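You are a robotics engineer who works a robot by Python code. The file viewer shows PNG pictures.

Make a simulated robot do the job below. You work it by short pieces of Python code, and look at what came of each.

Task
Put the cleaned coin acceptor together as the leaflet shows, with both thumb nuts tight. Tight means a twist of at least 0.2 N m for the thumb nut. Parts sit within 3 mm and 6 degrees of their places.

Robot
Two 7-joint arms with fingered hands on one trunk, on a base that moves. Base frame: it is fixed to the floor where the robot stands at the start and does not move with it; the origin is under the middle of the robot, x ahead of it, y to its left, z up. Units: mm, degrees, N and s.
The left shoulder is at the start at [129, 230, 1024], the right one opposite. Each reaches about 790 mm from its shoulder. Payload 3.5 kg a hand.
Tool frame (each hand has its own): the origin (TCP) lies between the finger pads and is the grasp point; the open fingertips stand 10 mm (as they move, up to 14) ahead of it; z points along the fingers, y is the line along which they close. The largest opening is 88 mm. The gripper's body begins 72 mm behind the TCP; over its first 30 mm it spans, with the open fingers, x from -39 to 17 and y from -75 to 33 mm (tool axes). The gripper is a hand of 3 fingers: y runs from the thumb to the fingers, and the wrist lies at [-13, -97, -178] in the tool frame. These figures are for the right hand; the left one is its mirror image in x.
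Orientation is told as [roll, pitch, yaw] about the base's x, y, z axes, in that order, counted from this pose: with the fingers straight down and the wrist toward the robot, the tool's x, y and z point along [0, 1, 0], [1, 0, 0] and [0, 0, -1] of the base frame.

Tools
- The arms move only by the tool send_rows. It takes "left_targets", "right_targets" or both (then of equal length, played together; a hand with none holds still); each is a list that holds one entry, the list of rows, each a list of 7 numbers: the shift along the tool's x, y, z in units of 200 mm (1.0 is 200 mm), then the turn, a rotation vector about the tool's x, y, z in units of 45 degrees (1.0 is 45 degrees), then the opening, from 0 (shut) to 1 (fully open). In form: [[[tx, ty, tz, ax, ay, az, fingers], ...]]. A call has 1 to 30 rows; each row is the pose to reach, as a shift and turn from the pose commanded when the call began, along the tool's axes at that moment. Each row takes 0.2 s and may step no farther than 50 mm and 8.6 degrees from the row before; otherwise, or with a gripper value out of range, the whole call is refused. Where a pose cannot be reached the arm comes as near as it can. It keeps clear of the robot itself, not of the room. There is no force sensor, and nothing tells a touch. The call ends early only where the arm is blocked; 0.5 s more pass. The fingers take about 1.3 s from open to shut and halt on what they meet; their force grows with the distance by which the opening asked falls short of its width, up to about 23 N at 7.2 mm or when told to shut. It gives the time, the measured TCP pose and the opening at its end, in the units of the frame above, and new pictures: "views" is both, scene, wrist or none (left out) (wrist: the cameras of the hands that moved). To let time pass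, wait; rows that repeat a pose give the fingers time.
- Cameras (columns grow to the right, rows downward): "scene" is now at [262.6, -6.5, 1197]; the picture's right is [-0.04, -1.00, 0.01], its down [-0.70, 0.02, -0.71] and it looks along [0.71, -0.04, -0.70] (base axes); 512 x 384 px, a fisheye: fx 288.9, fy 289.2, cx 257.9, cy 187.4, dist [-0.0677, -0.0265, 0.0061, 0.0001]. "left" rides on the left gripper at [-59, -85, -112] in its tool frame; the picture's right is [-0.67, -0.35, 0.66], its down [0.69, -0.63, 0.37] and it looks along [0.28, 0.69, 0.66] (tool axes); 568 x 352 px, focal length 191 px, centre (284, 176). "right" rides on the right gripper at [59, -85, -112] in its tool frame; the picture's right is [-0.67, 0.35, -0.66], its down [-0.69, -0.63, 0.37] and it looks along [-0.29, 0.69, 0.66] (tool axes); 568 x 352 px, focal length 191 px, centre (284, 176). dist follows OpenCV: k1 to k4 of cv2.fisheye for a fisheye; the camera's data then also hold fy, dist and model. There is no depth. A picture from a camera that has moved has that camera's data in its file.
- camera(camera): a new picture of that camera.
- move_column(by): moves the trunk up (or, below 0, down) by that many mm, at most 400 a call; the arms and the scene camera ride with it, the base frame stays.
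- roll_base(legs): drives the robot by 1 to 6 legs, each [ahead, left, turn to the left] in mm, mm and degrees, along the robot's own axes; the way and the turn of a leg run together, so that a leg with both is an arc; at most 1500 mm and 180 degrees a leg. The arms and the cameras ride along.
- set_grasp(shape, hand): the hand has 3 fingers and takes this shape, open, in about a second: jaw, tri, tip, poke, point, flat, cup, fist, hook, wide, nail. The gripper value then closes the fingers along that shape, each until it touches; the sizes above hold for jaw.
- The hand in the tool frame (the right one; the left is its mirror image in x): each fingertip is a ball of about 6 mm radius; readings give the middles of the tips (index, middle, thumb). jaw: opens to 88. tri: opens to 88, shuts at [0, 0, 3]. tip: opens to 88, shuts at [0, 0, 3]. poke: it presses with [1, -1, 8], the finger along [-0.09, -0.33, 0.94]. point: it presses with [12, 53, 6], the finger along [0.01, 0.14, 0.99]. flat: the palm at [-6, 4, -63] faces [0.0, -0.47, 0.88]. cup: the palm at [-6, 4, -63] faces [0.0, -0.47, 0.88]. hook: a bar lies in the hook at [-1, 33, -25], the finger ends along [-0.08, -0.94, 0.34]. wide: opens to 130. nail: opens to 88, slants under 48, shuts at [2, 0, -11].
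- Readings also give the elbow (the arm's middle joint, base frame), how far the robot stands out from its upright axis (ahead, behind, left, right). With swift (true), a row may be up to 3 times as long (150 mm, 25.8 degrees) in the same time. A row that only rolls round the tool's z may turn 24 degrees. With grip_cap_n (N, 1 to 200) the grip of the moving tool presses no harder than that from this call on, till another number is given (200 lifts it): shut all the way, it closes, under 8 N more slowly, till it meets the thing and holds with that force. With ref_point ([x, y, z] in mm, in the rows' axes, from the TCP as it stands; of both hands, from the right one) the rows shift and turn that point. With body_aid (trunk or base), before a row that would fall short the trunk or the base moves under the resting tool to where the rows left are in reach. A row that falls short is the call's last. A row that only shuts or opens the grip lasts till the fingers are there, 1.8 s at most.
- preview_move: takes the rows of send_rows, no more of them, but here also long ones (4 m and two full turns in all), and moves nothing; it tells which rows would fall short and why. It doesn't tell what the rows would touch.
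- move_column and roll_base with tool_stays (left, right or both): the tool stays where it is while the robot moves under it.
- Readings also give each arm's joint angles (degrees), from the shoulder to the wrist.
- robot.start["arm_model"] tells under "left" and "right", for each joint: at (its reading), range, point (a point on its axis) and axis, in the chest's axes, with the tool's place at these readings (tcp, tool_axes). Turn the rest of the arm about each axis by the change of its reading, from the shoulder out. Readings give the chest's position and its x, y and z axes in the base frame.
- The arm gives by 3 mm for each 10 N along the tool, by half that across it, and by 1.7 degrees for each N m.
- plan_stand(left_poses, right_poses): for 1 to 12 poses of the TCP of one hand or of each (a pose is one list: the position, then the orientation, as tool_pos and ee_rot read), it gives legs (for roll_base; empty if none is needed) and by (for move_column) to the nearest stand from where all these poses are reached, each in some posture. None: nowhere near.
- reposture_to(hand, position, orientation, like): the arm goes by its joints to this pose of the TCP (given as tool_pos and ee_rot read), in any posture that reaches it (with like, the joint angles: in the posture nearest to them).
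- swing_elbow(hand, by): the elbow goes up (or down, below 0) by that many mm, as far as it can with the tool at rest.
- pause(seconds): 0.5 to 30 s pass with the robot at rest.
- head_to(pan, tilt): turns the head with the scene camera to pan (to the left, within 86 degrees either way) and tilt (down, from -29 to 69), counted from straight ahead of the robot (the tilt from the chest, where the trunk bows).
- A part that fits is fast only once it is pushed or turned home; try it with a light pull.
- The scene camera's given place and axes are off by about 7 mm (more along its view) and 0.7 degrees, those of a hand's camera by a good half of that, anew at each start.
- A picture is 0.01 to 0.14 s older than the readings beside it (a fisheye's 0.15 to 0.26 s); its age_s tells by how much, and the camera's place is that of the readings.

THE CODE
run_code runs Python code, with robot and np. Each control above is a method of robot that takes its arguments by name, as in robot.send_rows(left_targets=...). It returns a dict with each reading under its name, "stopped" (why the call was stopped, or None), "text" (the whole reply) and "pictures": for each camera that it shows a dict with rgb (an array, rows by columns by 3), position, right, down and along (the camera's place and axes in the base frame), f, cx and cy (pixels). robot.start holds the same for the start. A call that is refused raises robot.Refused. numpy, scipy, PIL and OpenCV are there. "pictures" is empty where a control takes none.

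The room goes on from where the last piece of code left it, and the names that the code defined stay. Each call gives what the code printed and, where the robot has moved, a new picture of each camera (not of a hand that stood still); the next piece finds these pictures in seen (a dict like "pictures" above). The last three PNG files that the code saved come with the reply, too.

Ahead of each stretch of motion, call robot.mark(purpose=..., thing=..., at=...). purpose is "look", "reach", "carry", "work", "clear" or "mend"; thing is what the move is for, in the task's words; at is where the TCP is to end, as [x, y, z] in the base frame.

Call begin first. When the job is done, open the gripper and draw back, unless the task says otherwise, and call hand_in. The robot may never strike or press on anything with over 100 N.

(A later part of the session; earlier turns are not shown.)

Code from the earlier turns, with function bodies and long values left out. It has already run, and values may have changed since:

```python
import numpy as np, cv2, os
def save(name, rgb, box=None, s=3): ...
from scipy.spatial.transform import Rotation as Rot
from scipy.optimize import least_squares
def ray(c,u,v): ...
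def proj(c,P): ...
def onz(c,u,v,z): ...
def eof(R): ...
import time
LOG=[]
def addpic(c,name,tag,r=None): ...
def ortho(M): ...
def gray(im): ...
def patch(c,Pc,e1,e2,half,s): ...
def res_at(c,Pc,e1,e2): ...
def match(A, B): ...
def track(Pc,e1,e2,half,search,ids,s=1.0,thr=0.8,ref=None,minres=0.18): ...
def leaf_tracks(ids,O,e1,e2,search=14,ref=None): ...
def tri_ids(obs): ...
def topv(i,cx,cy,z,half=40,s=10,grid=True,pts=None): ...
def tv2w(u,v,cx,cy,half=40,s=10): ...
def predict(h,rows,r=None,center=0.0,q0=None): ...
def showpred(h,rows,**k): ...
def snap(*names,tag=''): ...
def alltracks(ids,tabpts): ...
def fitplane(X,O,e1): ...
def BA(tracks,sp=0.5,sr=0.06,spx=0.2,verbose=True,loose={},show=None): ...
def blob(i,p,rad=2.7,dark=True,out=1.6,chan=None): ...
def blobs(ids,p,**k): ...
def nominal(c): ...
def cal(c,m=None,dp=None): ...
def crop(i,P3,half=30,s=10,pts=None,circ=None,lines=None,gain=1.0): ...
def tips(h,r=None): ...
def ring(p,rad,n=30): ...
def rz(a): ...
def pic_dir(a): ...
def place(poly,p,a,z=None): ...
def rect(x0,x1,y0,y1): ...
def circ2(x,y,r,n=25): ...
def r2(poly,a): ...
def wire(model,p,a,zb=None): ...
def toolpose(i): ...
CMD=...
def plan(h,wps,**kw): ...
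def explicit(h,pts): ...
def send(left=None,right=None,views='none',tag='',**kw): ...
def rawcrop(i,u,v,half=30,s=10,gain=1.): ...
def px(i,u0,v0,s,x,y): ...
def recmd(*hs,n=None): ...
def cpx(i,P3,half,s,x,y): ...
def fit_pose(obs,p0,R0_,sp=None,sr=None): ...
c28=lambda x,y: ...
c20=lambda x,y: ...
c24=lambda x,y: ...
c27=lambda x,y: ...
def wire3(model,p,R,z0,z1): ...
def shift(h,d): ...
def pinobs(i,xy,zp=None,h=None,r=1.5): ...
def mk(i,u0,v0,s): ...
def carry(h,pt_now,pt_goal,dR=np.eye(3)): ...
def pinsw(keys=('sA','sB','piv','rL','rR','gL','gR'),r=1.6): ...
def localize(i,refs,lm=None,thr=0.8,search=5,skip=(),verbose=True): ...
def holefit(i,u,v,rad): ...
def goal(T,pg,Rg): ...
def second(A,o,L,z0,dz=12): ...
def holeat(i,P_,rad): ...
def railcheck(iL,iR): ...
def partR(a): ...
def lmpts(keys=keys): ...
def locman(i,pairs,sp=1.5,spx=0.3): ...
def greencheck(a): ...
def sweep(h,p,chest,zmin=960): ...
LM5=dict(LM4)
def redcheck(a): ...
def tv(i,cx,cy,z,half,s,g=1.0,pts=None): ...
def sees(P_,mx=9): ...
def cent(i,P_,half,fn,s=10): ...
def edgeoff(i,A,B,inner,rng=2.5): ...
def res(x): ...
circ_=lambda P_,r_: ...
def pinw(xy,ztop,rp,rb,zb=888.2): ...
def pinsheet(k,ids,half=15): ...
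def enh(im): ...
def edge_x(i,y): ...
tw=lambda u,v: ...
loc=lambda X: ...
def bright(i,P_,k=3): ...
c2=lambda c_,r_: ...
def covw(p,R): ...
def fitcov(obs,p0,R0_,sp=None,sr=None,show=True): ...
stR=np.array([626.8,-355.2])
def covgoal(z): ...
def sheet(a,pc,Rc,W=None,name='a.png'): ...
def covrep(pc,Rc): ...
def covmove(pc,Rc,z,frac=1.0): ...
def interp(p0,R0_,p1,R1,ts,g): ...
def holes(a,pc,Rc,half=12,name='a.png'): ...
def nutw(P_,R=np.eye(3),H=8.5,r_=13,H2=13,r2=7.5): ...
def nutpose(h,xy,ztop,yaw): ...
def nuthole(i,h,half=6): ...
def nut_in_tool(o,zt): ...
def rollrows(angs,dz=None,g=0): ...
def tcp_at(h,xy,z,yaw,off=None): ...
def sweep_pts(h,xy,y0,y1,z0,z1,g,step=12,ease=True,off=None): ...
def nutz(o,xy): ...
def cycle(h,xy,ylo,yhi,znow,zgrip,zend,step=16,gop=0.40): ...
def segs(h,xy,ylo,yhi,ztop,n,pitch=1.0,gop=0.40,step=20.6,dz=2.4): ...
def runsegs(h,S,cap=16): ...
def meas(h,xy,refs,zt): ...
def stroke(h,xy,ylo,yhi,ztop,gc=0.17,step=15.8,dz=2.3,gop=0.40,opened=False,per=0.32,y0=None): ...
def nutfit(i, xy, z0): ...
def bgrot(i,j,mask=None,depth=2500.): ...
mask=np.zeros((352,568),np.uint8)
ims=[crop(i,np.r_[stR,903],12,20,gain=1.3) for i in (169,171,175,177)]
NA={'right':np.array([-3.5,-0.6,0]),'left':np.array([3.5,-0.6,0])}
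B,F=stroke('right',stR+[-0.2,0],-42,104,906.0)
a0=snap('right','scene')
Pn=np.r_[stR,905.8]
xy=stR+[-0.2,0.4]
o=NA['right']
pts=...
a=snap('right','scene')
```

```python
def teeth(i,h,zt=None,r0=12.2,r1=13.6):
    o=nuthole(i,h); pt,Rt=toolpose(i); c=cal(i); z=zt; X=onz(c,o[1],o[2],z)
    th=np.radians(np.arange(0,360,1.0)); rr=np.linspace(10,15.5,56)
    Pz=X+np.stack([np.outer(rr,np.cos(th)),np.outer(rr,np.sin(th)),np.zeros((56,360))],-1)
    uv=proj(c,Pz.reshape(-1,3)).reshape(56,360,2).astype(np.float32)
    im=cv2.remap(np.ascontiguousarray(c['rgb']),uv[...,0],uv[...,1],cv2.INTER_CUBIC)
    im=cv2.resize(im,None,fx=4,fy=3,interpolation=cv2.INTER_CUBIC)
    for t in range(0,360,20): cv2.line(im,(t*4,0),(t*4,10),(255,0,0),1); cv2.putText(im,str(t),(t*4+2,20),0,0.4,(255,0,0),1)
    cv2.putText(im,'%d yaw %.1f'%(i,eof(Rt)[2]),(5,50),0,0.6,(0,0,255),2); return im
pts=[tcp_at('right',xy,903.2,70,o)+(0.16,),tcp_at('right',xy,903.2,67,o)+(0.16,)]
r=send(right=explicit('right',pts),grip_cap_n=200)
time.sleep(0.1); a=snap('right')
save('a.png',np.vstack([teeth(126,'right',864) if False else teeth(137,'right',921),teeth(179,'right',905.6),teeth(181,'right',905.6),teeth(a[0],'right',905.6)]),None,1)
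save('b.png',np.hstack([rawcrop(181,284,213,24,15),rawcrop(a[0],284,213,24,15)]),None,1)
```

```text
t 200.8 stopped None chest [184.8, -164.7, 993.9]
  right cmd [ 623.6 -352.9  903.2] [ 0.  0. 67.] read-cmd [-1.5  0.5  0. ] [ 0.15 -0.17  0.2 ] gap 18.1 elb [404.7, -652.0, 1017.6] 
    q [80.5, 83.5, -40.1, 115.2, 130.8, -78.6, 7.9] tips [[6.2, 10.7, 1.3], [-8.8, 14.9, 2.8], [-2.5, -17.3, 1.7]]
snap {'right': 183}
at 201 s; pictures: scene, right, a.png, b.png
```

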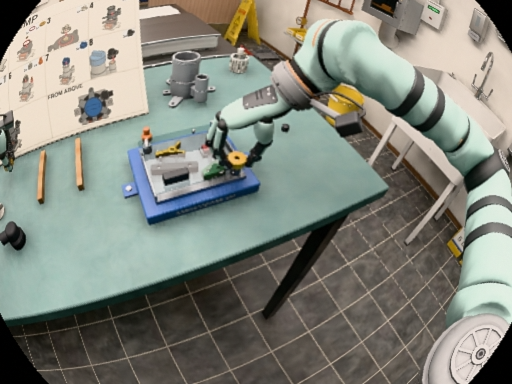

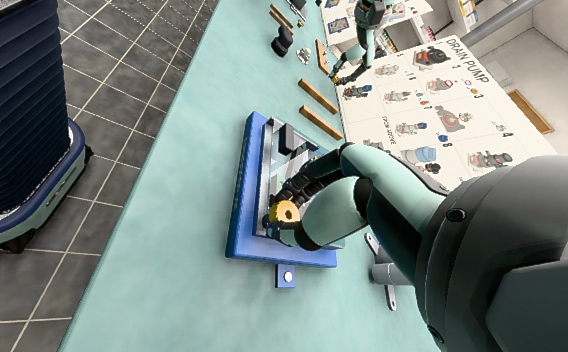

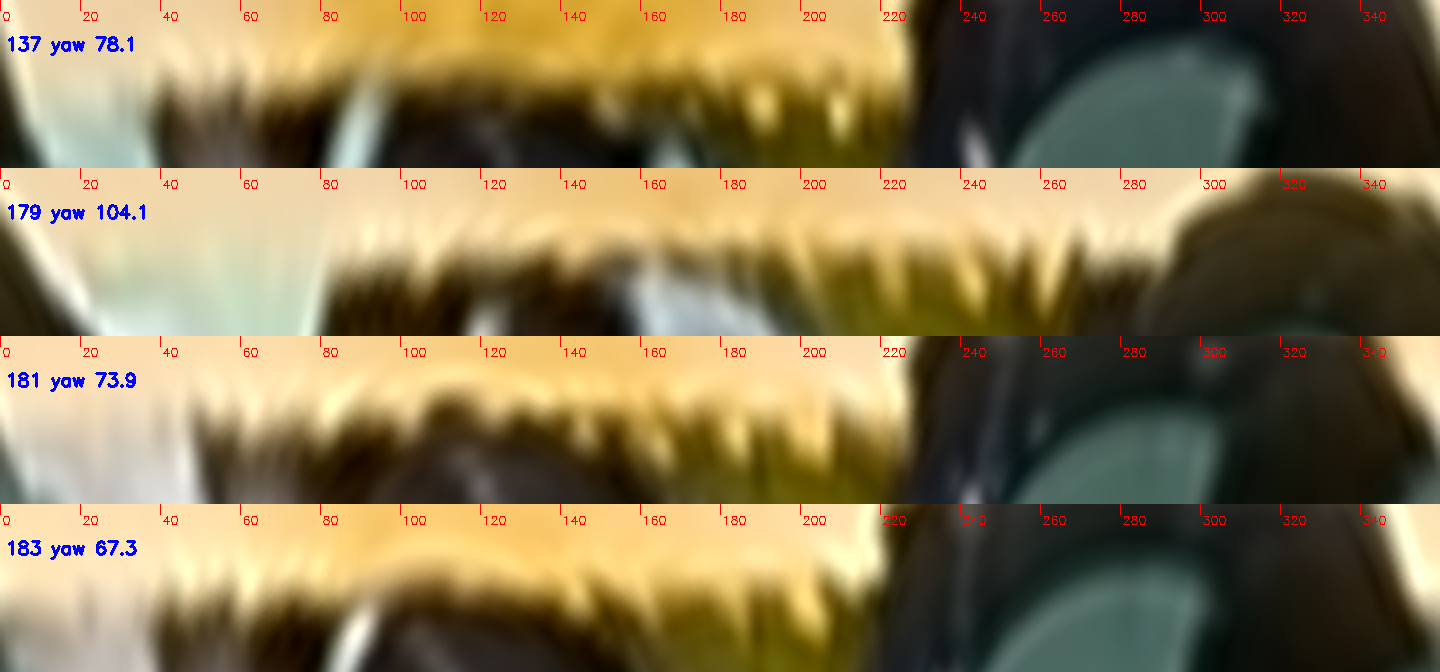

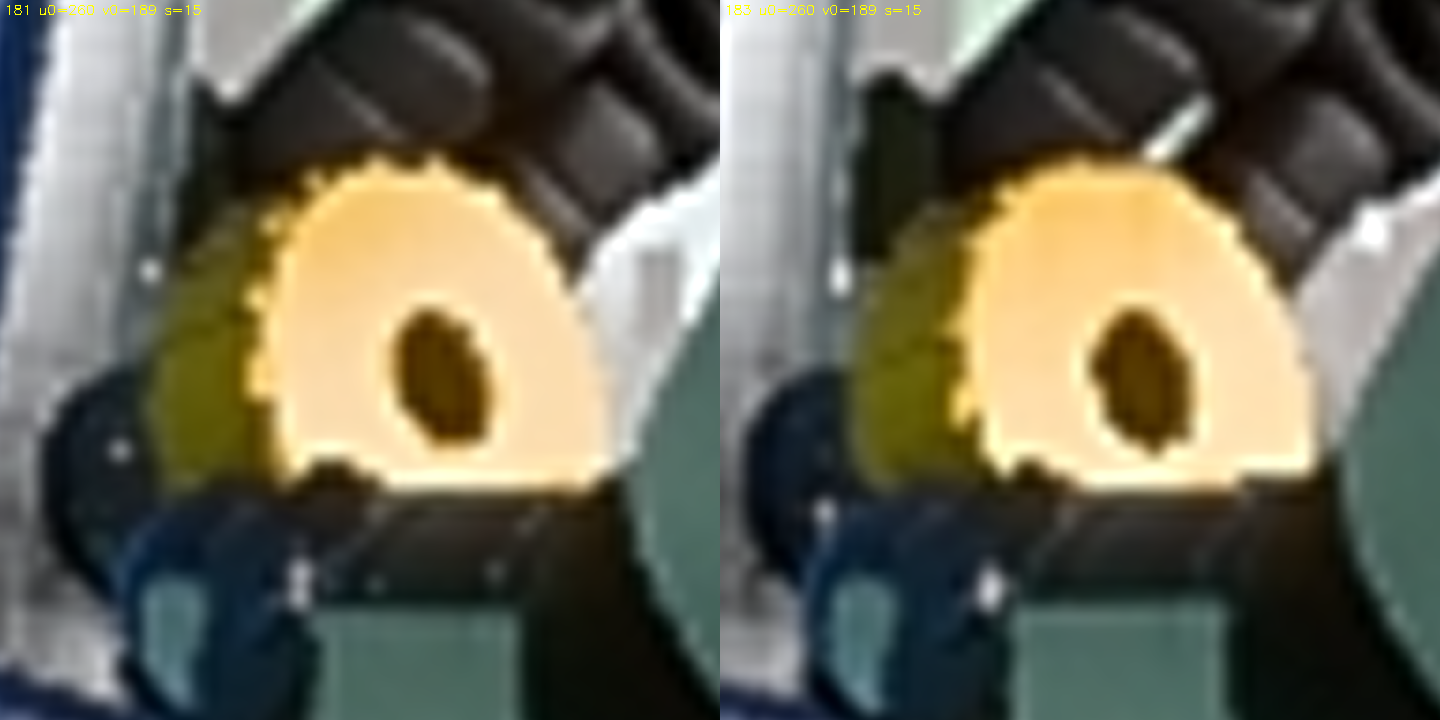

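```python
o=np.array([-3.0,-0.6,0])
pts=[tcp_at('right',xy,903.2,66.7,o)+(0.0,),tcp_at('right',xy,903.1,63,o)+(0.0,),tcp_at('right',xy,903.0,56,o)+(0.0,),tcp_at('right',xy,903.0,49,o)+(0.0,),tcp_at('right',xy,903.0,42,o)+(0.0,)]
r=send(right=explicit('right',pts),grip_cap_n=200)
a=snap('right')
save('a.png',np.vstack([teeth(179,'right',905.6),teeth(183,'right',905.6),teeth(a[0],'right',905.6)]),None,1)
save('b.png',np.hstack([rawcrop(183,284,213,24,15),rawcrop(a[0],284,213,24,15)]),None,1)
```

```text
t 202.3 stopped None chest [185.0, -160.5, 993.8]
  right cmd [ 625.  -352.2  903. ] [ 0.  0. 42.] read-cmd [-0.3  6.3  1.8] [0.44 0.26 0.1 ] gap 10.1 elb [399.1, -656.9, 1031.5] 
    q [84.7, 86.9, -44.7, 124.2, 112.7, -74.8, 42.0] tips [[5.1, 6.5, 2.3], [-8.5, 12.3, 4.2], [7.6, 2.7, -3.0]]
snap {'right': 184}
at 202 s; pictures: scene, right, a.png, b.png
```

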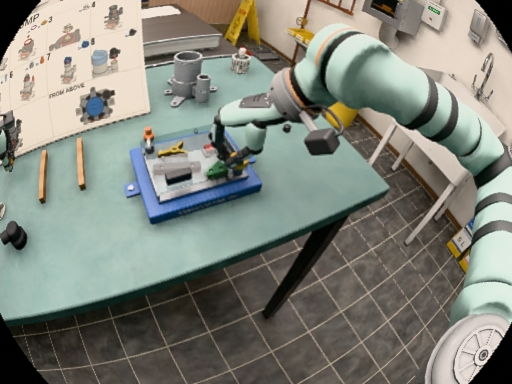

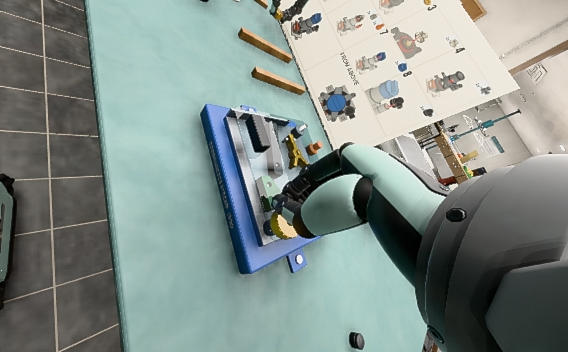

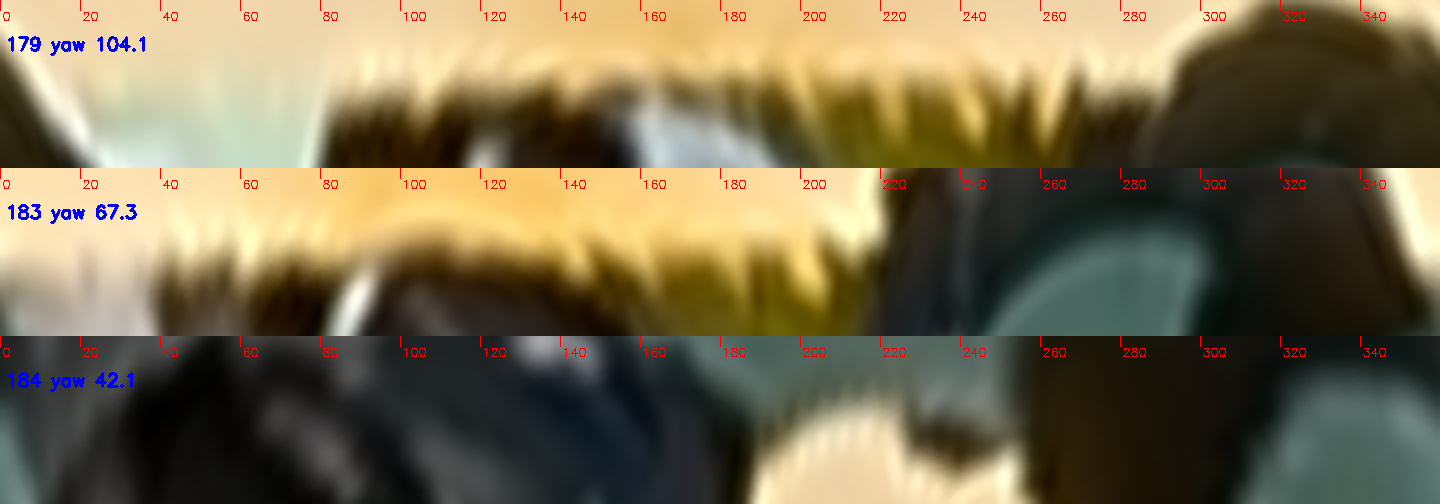

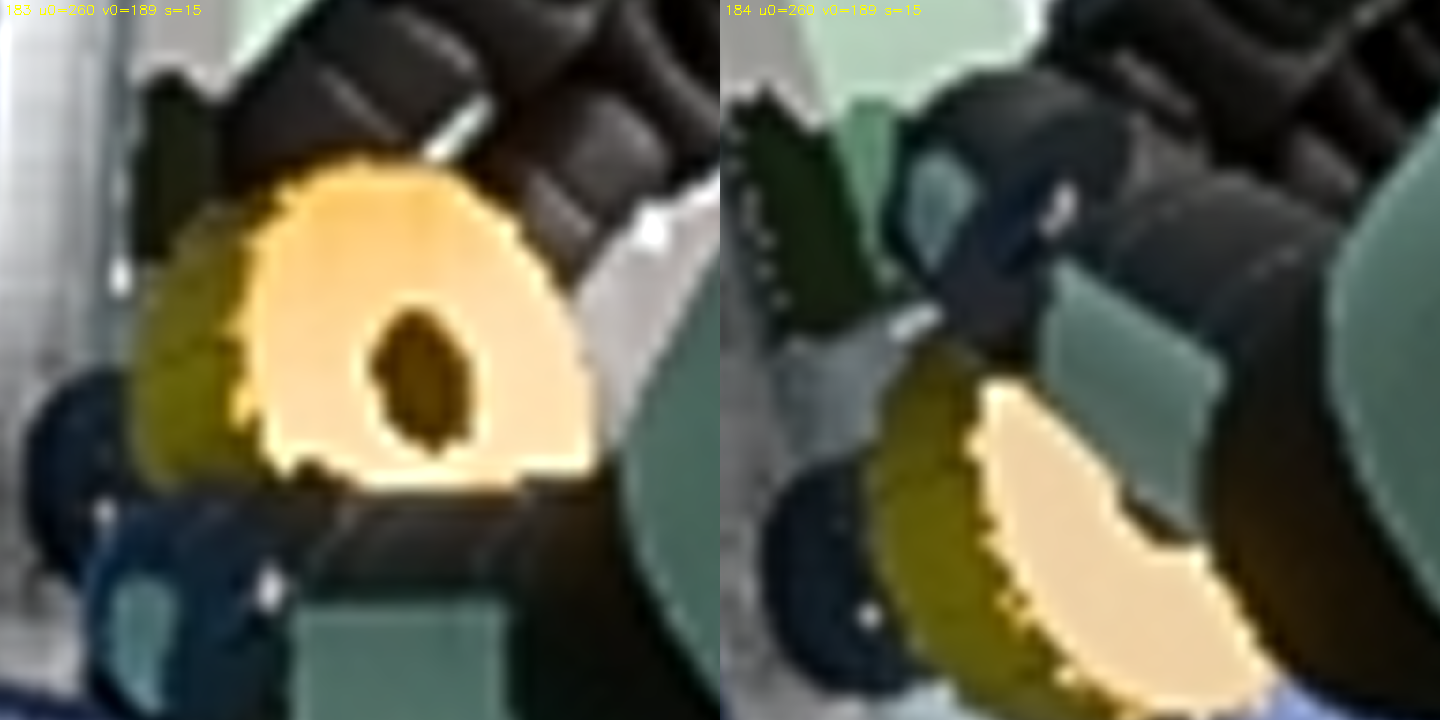

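```python
p,R=CMD['right']
r=send(right=explicit('right',[(p+[0,0.5,0.3],R,0.42),(p+[0,1,0.5],R,0.42),(p+[0,0,0.6],R,0.42)]),grip_cap_n=200)
time.sleep(0.2); a=snap('right','scene'); localize(a[0],[181,179,119,63,154],LM5,thr=0.7)
def teethphase(i,h,zt,lo=20,hi=165):
    o=nuthole(i,h); pt,Rt=toolpose(i); c=cal(i); X=onz(c,o[1],o[2],zt); yaw=eof(Rt)[2]
    th=np.radians(yaw+(1 if h=='right' else -1)*np.arange(lo,hi,0.5)); rr=np.linspace(12.6,13.8,7)
    Pz=X+np.stack([np.outer(rr,np.cos(th)),np.outer(rr,np.sin(th)),np.zeros((7,len(th)))],-1)
    uv=proj(c,Pz.reshape(-1,3)).reshape(7,len(th),2).astype(np.float32)
    g=cv2.remap(np.ascontiguousarray(c['rgb'][...,0]),uv[...,0],uv[...,1],cv2.INTER_CUBIC).astype(float).mean(0)
    g=g-cv2.blur(g[None],(41,1))[0]; w=np.hanning(len(g)); z=(g*w*np.exp(1j*18*th)).sum()/w.sum()
    return round(np.degrees(np.angle(z))/18%20,1),round(abs(z),1)
for i in (179,181,183,a[0]): print(i,teethphase(i,'right',905.6,60,150))
save('a.png',np.vstack([teeth(i,'right',905.6) for i in (175,177,179,183,a[0])]),None,1)
save('b.png',np.hstack([rawcrop(184,284,213,24,15),rawcrop(a[0],284,213,24,15)]),None,1)
print(nutz(nuthole(a[0],'right'),stR))
```

```text
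t 204.4 stopped None chest [186.1, -164.2, 993.3]
  right cmd [ 625.  -352.2  903.6] [ 0.  0. 42.] read-cmd [-1.3 -0.6  1.4] [ 0.22  0.06 -0.1 ] gap 38.0 elb [394.4, -659.1, 1032.0] 
    q [84.6, 87.3, -44.6, 124.2, 113.0, -75.1, 41.7] tips [[4.8, 24.3, 4.0], [-10.6, 24.2, 3.1], [-0.2, -25.6, 2.2]]
snap {'right': 185, 'scene': 186}
185 right dp [-1.14  1.56 -2.55  0.01  0.   -0.  ] {'tabL': 0.2, 'bFR': 0.0, 'stL': 0.7, 'pFL': 0.1, 'knob': 0.1, 'gRh': 0.6, 'pivh': 1.1, 'sB': 0.8}
   tool [ 621.11 -354.5   905.29] [ 0.26 -0.03 41.99] tool-cmd [-3.93 -2.33  1.69]
179 (np.float64(1.8), np.float64(13.9))
181 (np.float64(3.1), np.float64(22.1))
183 (np.float64(1.8), np.float64(16.0))
185 (np.float64(4.1), np.float64(10.4))
(array([ 627.02, -357.36,  905.12]), array([ 0.22, -2.16]))
at 204 s; pictures: scene, right, a.png, b.png
```

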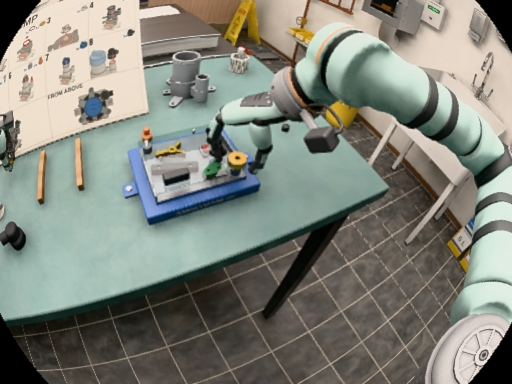

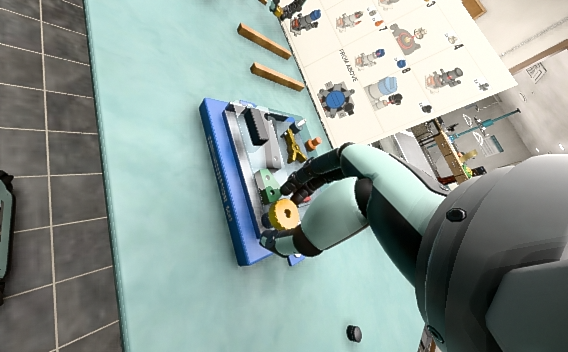

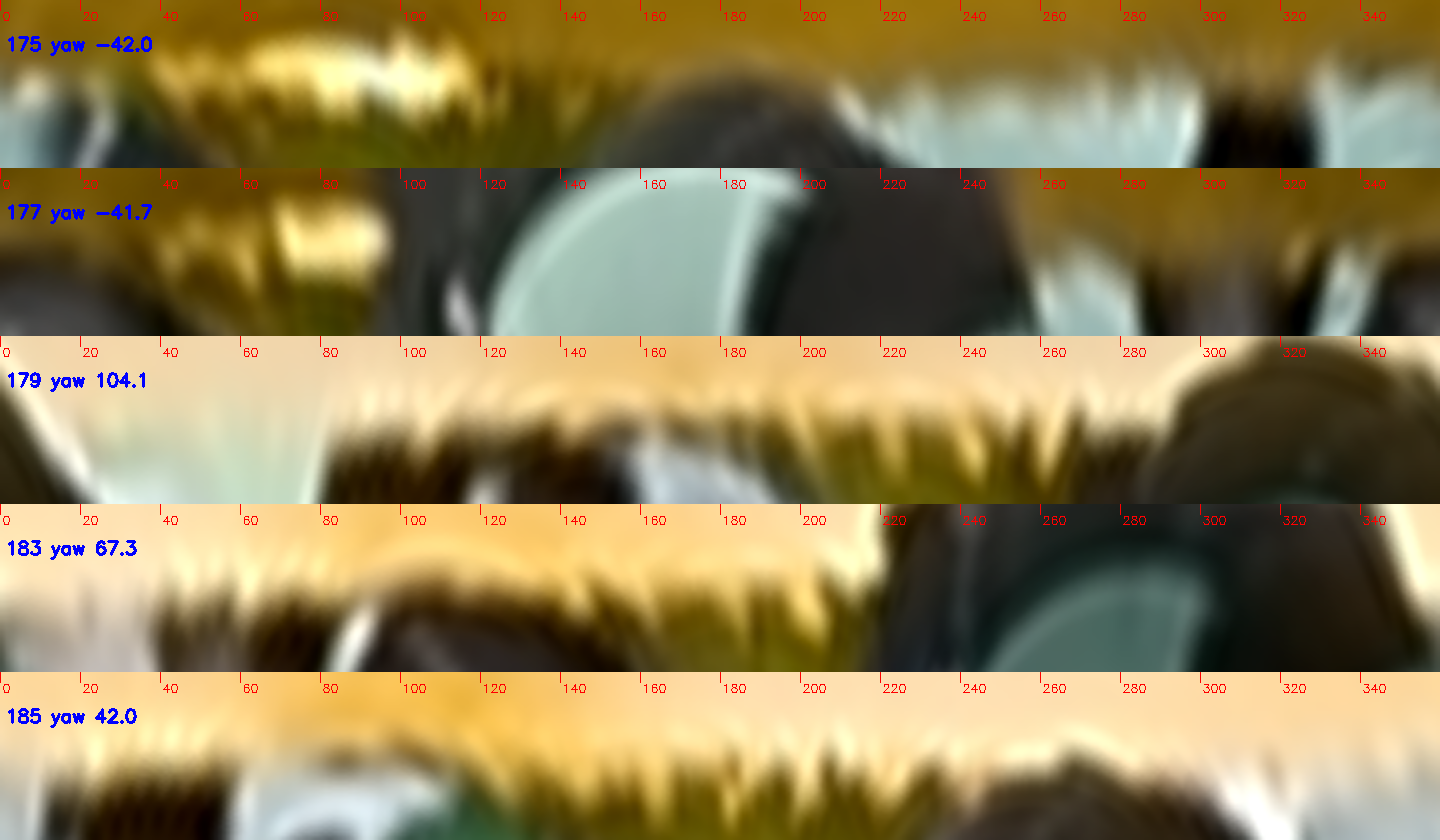

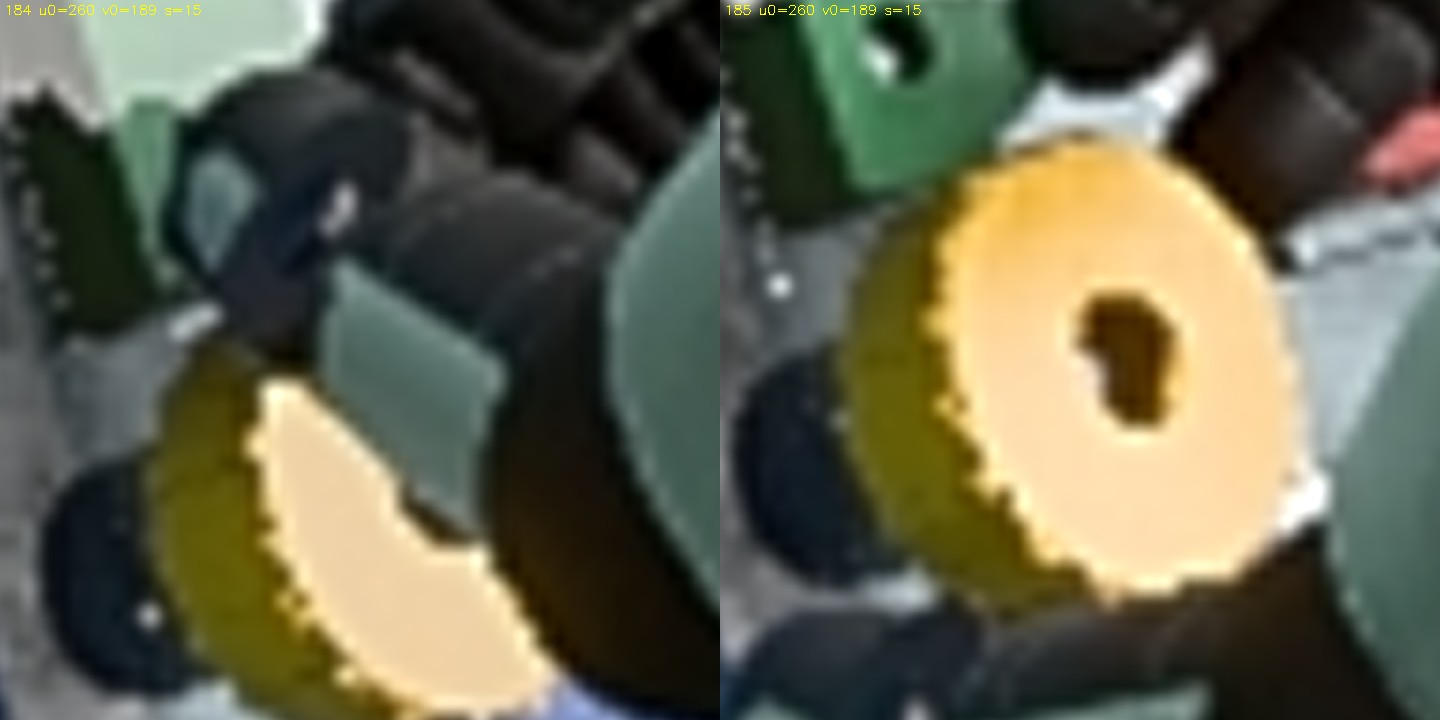

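```python
print(nut_in_tool(nuthole(185,'right'),-1.2), nut_in_tool(nuthole(185,'right'),-2.0))
o=np.array([-2.2,-0.8,0]); xy=stR+[0.6,0.3]
pts=[tcp_at('right',xy,903.0,42,o)+(0.28,),tcp_at('right',xy,902.7,41.5,o)+(0.13,),tcp_at('right',xy,902.6,37,o)+(0.13,),tcp_at('right',xy,902.6,30,o)+(0.13,),tcp_at('right',xy,902.6,22,o)+(0.13,)]
r=send(right=explicit('right',pts),grip_cap_n=200)
aL=snap('right','scene'); qL=np.array(r['right_joint angles']); cL=r['chest axes']
save('b.png',np.hstack([rawcrop(185,284,213,24,15),rawcrop(aL[0],284,213,24,15)]),None,1)
print(teethphase(aL[0],'right',905.6,60,150))
```

```text
[-5.28  1.38 -1.22] [-4.82  0.75 -2.02]
t 205.8 stopped None chest [184.3, -163.9, 994.3]
  right cmd [ 627.3 -352.6  902.6] [ 0.  0. 22.] read-cmd [-1.1  1.7 -0.5] [0.24 0.21 0.2 ] gap 15.7 elb [401.7, -653.1, 1044.2] 
    q [90.3, 86.0, -49.8, 129.0, 103.1, -83.9, 72.6] tips [[4.9, 11.2, 3.1], [-8.5, 15.8, 2.9], [-4.0, -16.3, 2.2]]
snap {'right': 187, 'scene': 188}
(np.float64(3.5), np.float64(19.1))
at 206 s; pictures: scene, right, b.png
```

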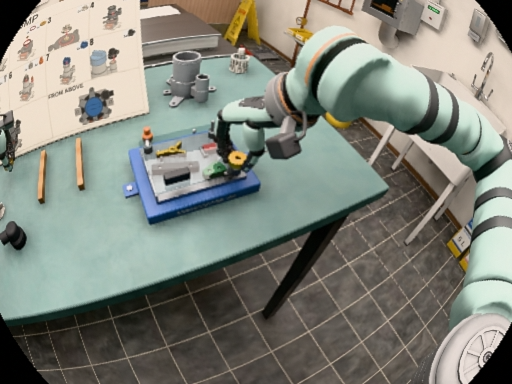

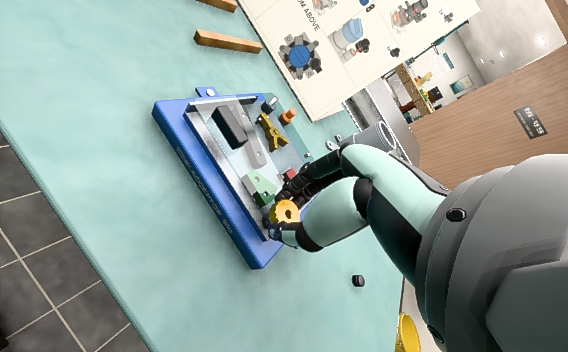

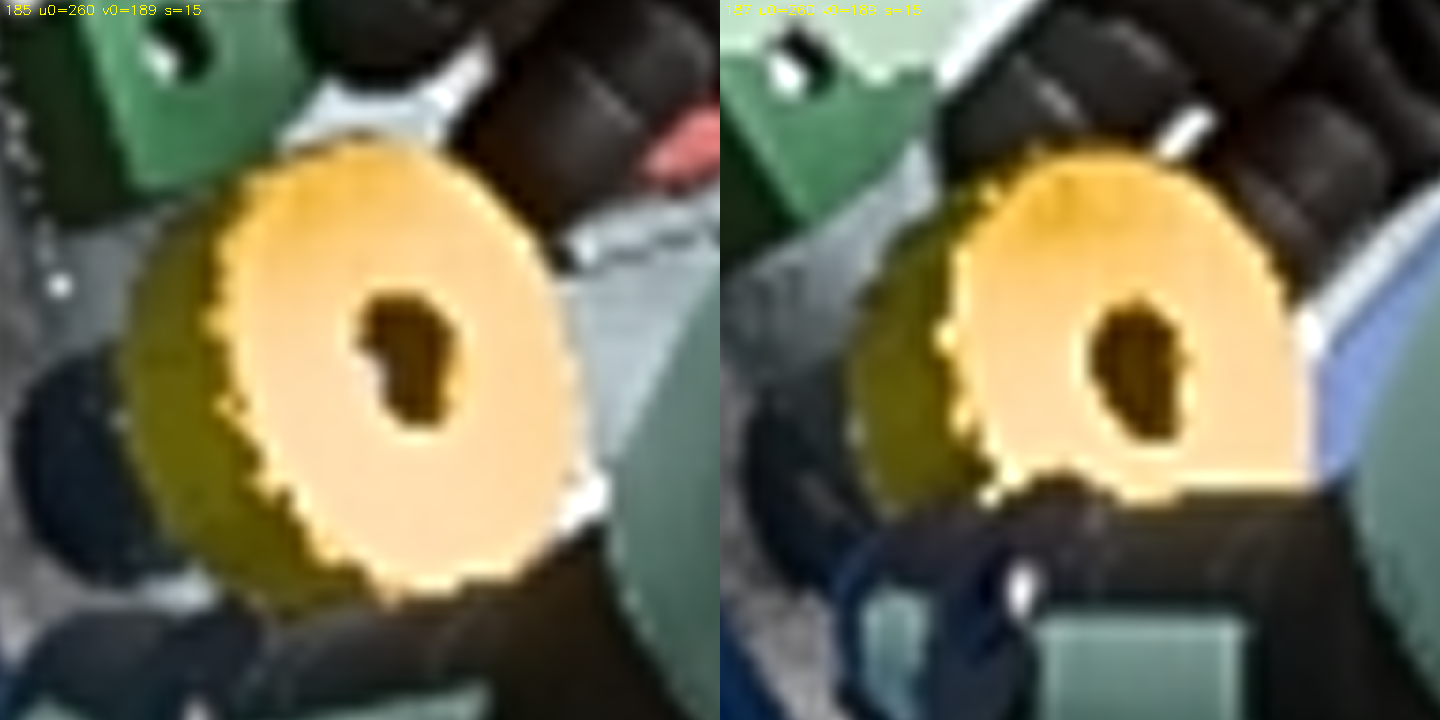

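```python
pts=[tcp_at('right',xy,902.6,17,o)+(0.13,),tcp_at('right',xy,902.6,12,o)+(0.13,)]
r=send(right=explicit('right',pts),grip_cap_n=200)
aL=snap('right','scene'); rL=dict(r)
print(teethphase(aL[0],'right',905.6,60,150))
save('b.png',np.hstack([rawcrop(187,284,213,24,15),rawcrop(aL[0],284,213,24,15)]),None,1)
print(r['text'])
```

```text
t 206.6 stopped None chest [184.4, -163.7, 994.3]
  right cmd [ 627.7 -352.6  902.6] [ 0.  0. 12.] read-cmd [-1.2  1.7 -0.4] [ 0.24 -0.15  0.4 ] gap 16.0 elb [410.2, -647.0, 1045.3] 
    q [93.8, 84.6, -52.8, 130.8, 101.2, -91.0, 88.0] tips [[5.9, 11.1, 2.6], [-10.3, 15.0, 3.6], [-4.0, -16.3, 2.2]]
snap {'right': 189, 'scene': 190}
(np.float64(3.1), np.float64(21.0))
t: 206.6
left_tool_pos: [775.4, 38.7, 885.1]
left_ee_rot: [-0.1, 0.0, 9.9]
left_finger_gap: 15.5
left_shape: jaw
left_fingertips: [[-5.8, 10.8, 2.7], [9.5, 15.4, 2.7], [0.1, -15.2, 1.9]]
left_joint angles: [88.4, 56.0, -42.8, 94.7, 88.6, -112.6, 94.6]
left_elbow: [491.8, 234.6, 969.2]
right_tool_pos: [626.5, -350.9, 902.2]
right_ee_rot: [0.2, -0.2, 12.4]
right_finger_gap: 16.0
right_shape: jaw
right_fingertips: [[5.9, 11.1, 2.6], [-10.3, 15.0, 3.6], [-4.0, -16.3, 2.2]]
right_joint angles: [93.8, 84.6, -52.8, 130.8, 101.2, -91.0, 88.0]
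right_elbow: [410.2, -647.0, 1045.3]
right joints allow a turn about the tool's z of: [60.0, -100.0]
trunk travel left (down, up): [-91.0, 364.0]
robot x, y, heading: [107.0, -163.9, 0.5]
stands out: [718.0, 245.0, 472.0, 543.0]
chest position: [184.4, -163.7, 994.3]
chest axes: [[0.9371, 0.0077, -0.3489], [-0.0085, 1.0, -0.0008], [0.3489, 0.0037, 0.9372]]
head pan, tilt: [-28.0, 30.0]
at 207 s; pictures: scene, right, b.png
```

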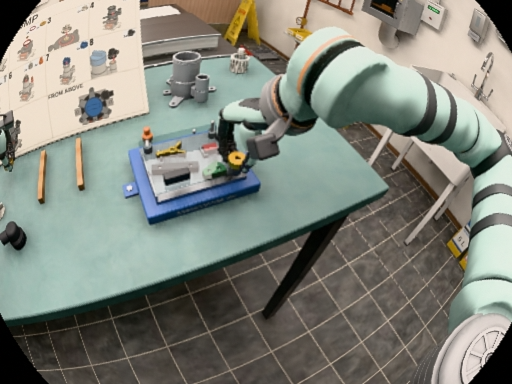

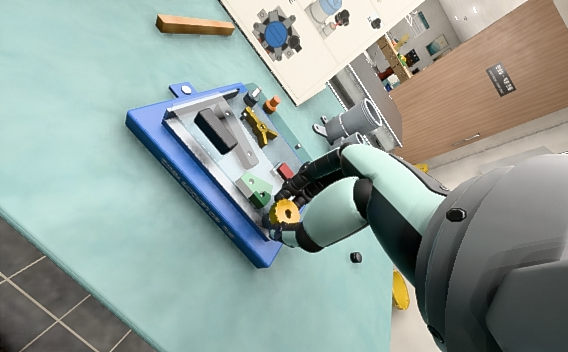

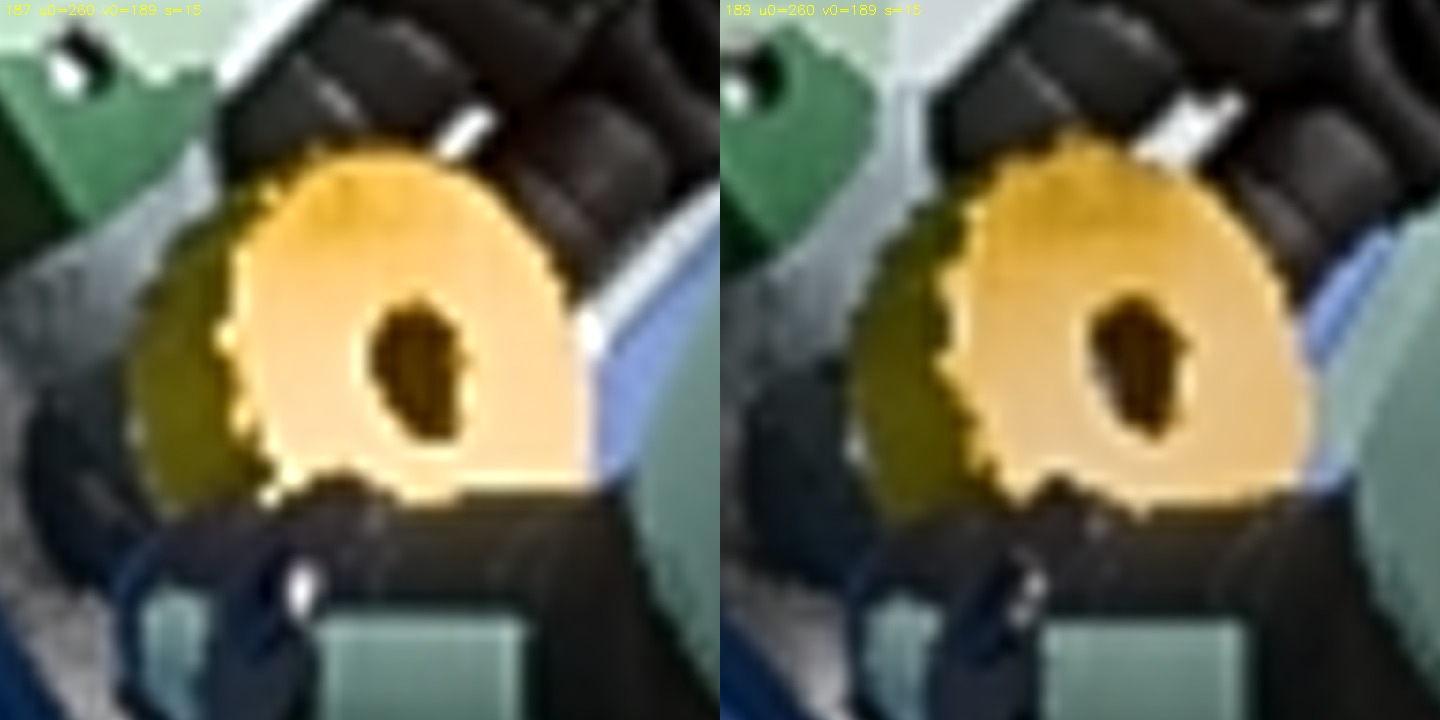

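```python
robot.mark(purpose='clear',thing='thumb nut (front stud)',at=[628,-353,903])
p,R=CMD['right']
r=send(right=explicit('right',[(p,R,0.42)]),grip_cap_n=200)
time.sleep(0.2); aF=snap('right','scene')
mask=np.zeros((352,568),np.uint8); mask[:140,395:]=255; mask[:100,340:]=255; mask[215:,:60]=255; mask[290:,:130]=255
print('hand',bgrot(aF[0],aL[0],mask))
m2=np.zeros((384,512),np.uint8); m2[10:40,170:300]=255; m2[10:90,430:490]=255; m2[260:370,60:400]=255
def bgrot_scene(i,j,mask,depth=2500.):
    A=cv2.cvtColor(LOG[i]['rgb'],cv2.COLOR_RGB2GRAY); B=cv2.cvtColor(LOG[j]['rgb'],cv2.COLOR_RGB2GRAY); ci,cj=LOG[i],LOG[j]
    pts=cv2.goodFeaturesToTrack(A,300,0.02,6,mask=mask); d=np.array([np.ravel(ray(ci,u,v)) for u,v in pts[:,0]]); d/=np.linalg.norm(d,axis=1,keepdims=True)
    q,st,_=cv2.calcOpticalFlowPyrLK(A,B,pts,None,winSize=(13,13),maxLevel=2); ok=st[:,0]==1
    dd=np.where(d[:,2]<-0.3,ci['position'][2]/np.maximum(-d[:,2],1e-3),depth); X=ci['position']+d*np.minimum(dd,depth)[:,None]
    def f(w):
        R=Rot.from_rotvec(w,degrees=True).as_matrix(); c=dict(ci); c['position']=cj['position']; c['right'],c['down'],c['along']=[R@ci[k] for k in('right','down','along')]
        return (proj(c,X[ok])-q[ok,0]).ravel()
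    s=least_squares(f,np.zeros(3),loss='cauchy',f_scale=0.2); return s.x,ok.sum(),np.median(abs(s.fun))
print('trunk',bgrot_scene(aF[1],aL[1],m2))
print(teethphase(aF[0],'right',905.6,60,150)); print(r['chest axes'],rL['chest axes'])
```

```text
t 208.3 stopped None chest [185.5, -165.4, 995.1]
  right cmd [ 627.7 -352.6  902.6] [ 0.  0. 12.] read-cmd [-0.4 -1.7 -0.7] [ 0.14 -0.17  0.1 ] gap 38.4 elb [407.4, -648.6, 1044.1] 
    q [93.8, 84.6, -52.8, 130.7, 101.2, -91.3, 88.2] tips [[5.1, 26.7, 3.4], [-8.4, 23.8, 2.7], [-0.7, -24.6, 1.9]]
snap {'right': 191, 'scene': 192}
hand (array([0.05, 0.03, 0.29]), np.int64(85), np.float64(0.36537436299312276))
trunk (array([-0.06, -0.02, -0.  ]), np.int64(121), np.float64(0.05681424978791938))
(np.float64(2.9), np.float64(18.3))
[[0.937, 0.008, -0.3492], [-0.0085, 1.0, 0.0003], [0.3492, 0.0027, 0.937]] [[0.9371, 0.0077, -0.3489], [-0.0085, 1.0, -0.0008], [0.3489, 0.0037, 0.9372]]
at 208 s; pictures: scene, right
```

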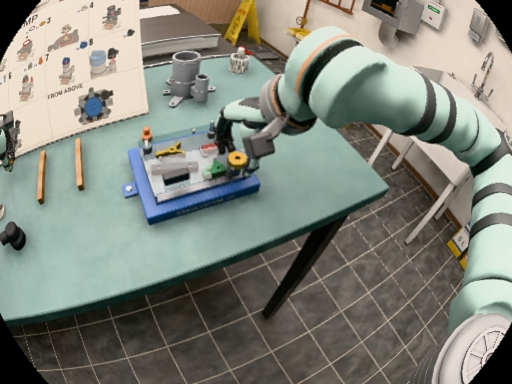

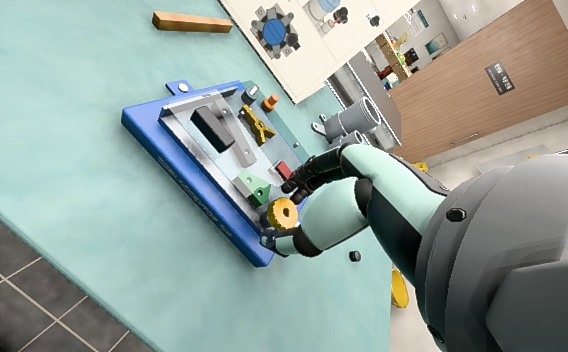

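```python
robot.mark(purpose='work',thing='thumb nut (front stud)',at=[627,-355,903])
o=np.array([0.0,-0.8,0]); xy=stR+[0.4,0.6]
pts=[tcp_at('right',xy,902.8,12,o)+(0.28,),tcp_at('right',xy,902.8,11.5,o)+(0.10,),tcp_at('right',xy,902.8,6,o)+(0.07,),tcp_at('right',xy,902.8,-2,o)+(0.07,),tcp_at('right',xy,902.8,-10,o)+(0.07,),tcp_at('right',xy,902.8,-18,o)+(0.07,)]
r=send(right=explicit('right',pts),grip_cap_n=200)
aL=snap('right','scene'); rL=dict(r)
print(teethphase(aL[0],'right',905.6,60,150),nut_in_tool(nuthole(aL[0],'right'),-3))
save('b.png',np.hstack([rawcrop(189,284,213,24,15),rawcrop(aL[0],284,213,24,15)]),None,1)
save('a.png',np.vstack([teeth(i,'right',905.6) for i in (189,191,aL[0])]),None,1)
```

```text
t 210.0 stopped None chest [185.4, -165.5, 995.1]
  right cmd [ 628.  -354.8  902.8] [  0.   0. -18.] read-cmd [-1.2 -1.2 -1.2] [-0.06 -0.19 -0.1 ] gap 13.5 elb [444.9, -612.5, 1069.6] 
    q [108.1, 77.4, -67.1, 130.8, 109.3, -117.1, 134.7] tips [[10.4, 10.6, 3.1], [-9.6, 12.5, 3.1], [-5.3, -15.5, 1.2]]
snap {'right': 193, 'scene': 194}
(np.float64(19.0), np.float64(10.6)) [-1.05 -0.53 -3.  ]
at 210 s; pictures: scene, right, b.png, a.png
```

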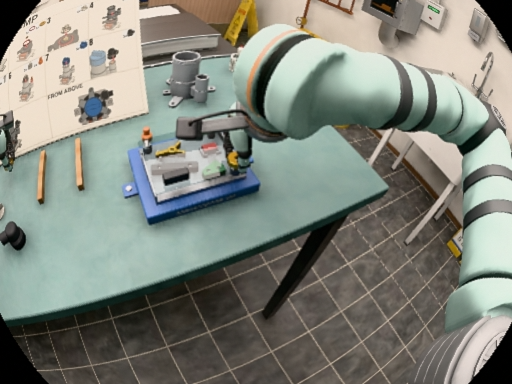

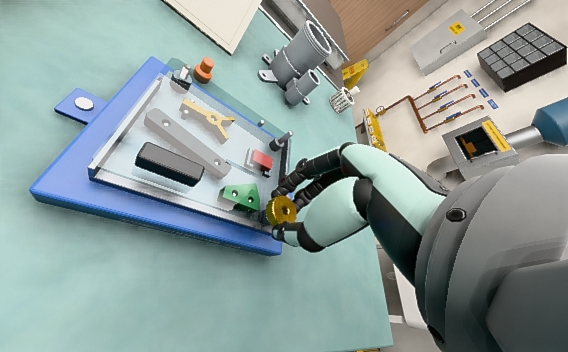

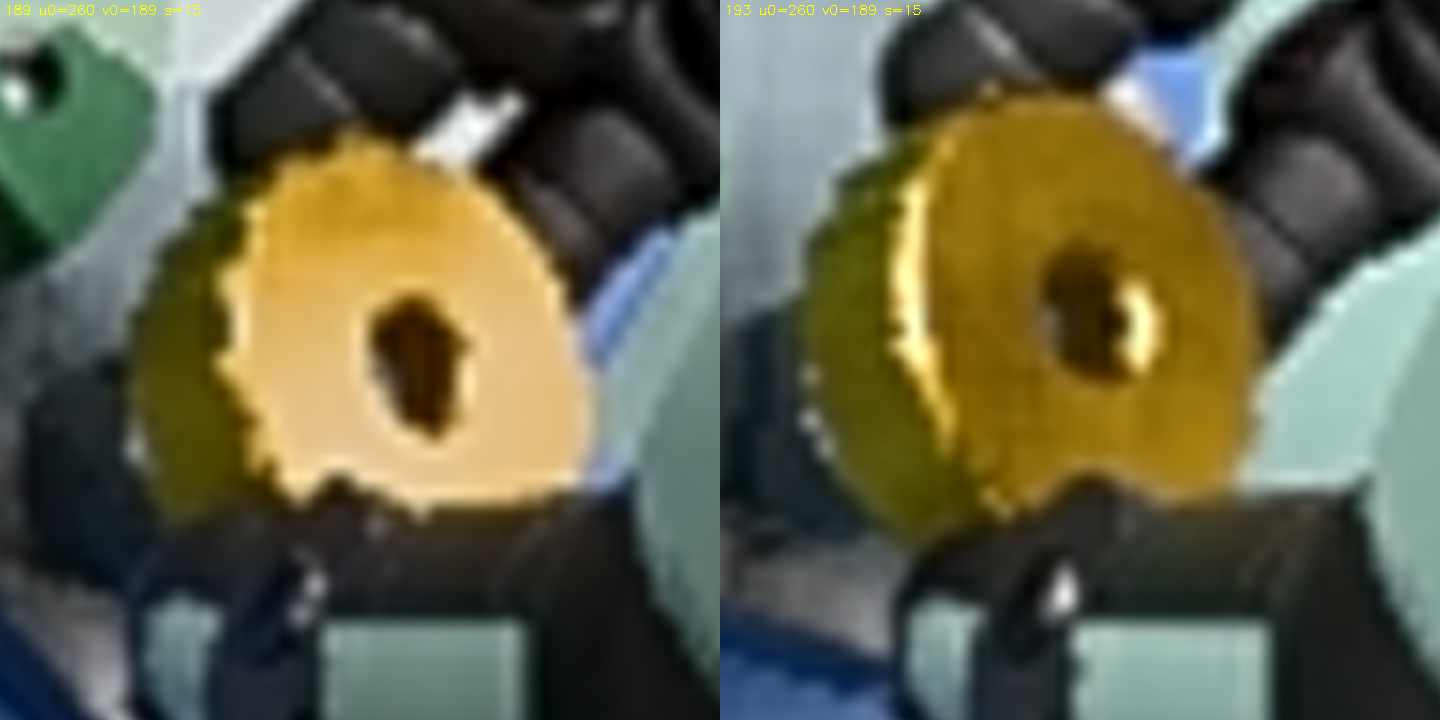

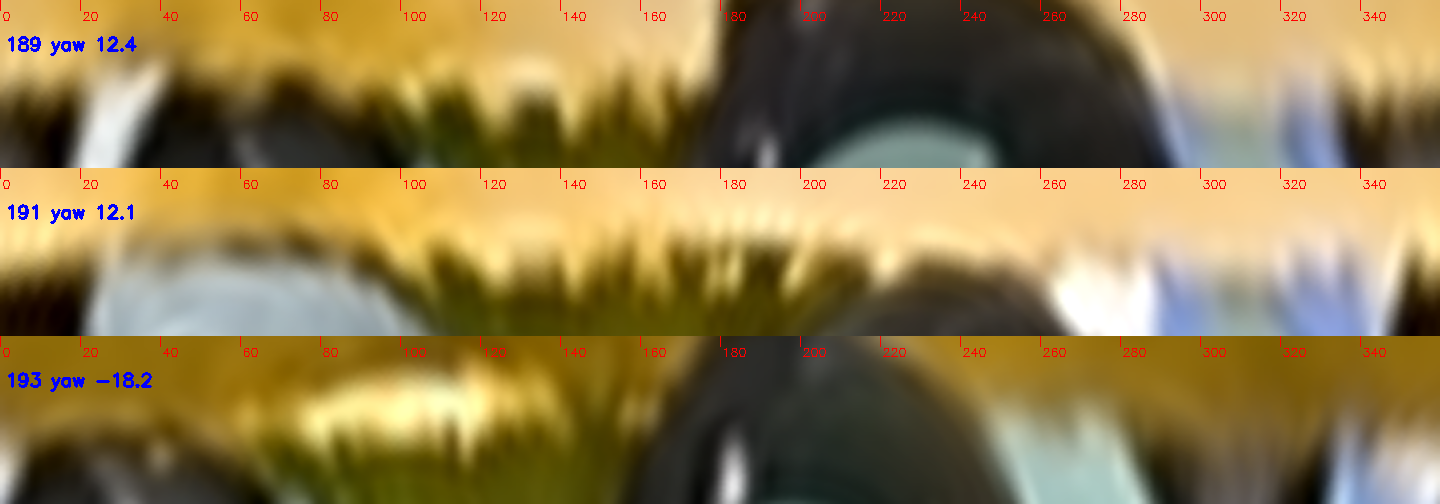

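```python
o=np.array([-0.5,-0.8,0])
pts=[tcp_at('right',xy,902.9,-24,o)+(0.07,),tcp_at('right',xy,903.0,-30,o)+(0.07,)]
r=send(right=explicit('right',pts),grip_cap_n=200)
aL2=snap('right','scene'); rL=dict(r)
print(teethphase(aL2[0],'right',905.6,60,170),nut_in_tool(nuthole(aL2[0],'right'),-3))
save('b.png',np.hstack([rawcrop(193,284,213,24,15),rawcrop(aL2[0],284,213,24,15)]),None,1)
save('a.png',np.vstack([teeth(i,'right',905.6) for i in (175,191,193,aL2[0])]),None,1)
```

```text
t 210.9 stopped None chest [186.2, -163.4, 993.7]
  right cmd [ 628.1 -354.6  903. ] [  0.   0. -30.] read-cmd [ 0.2  1.5 -0.1] [-0.15 -0.26  0.5 ] gap 13.8 elb [455.3, -594.3, 1083.8] 
    q [114.8, 73.9, -74.4, 128.6, 116.0, -124.6, 151.4] tips [[4.9, 13.1, 2.5], [-11.4, 14.1, 3.1], [-0.6, -16.3, 1.7]]
snap {'right': 195, 'scene': 196}
(np.float64(16.5), np.float64(15.9)) [-4.65 -0.67 -3.  ]
at 211 s; pictures: scene, right, b.png, a.png
```

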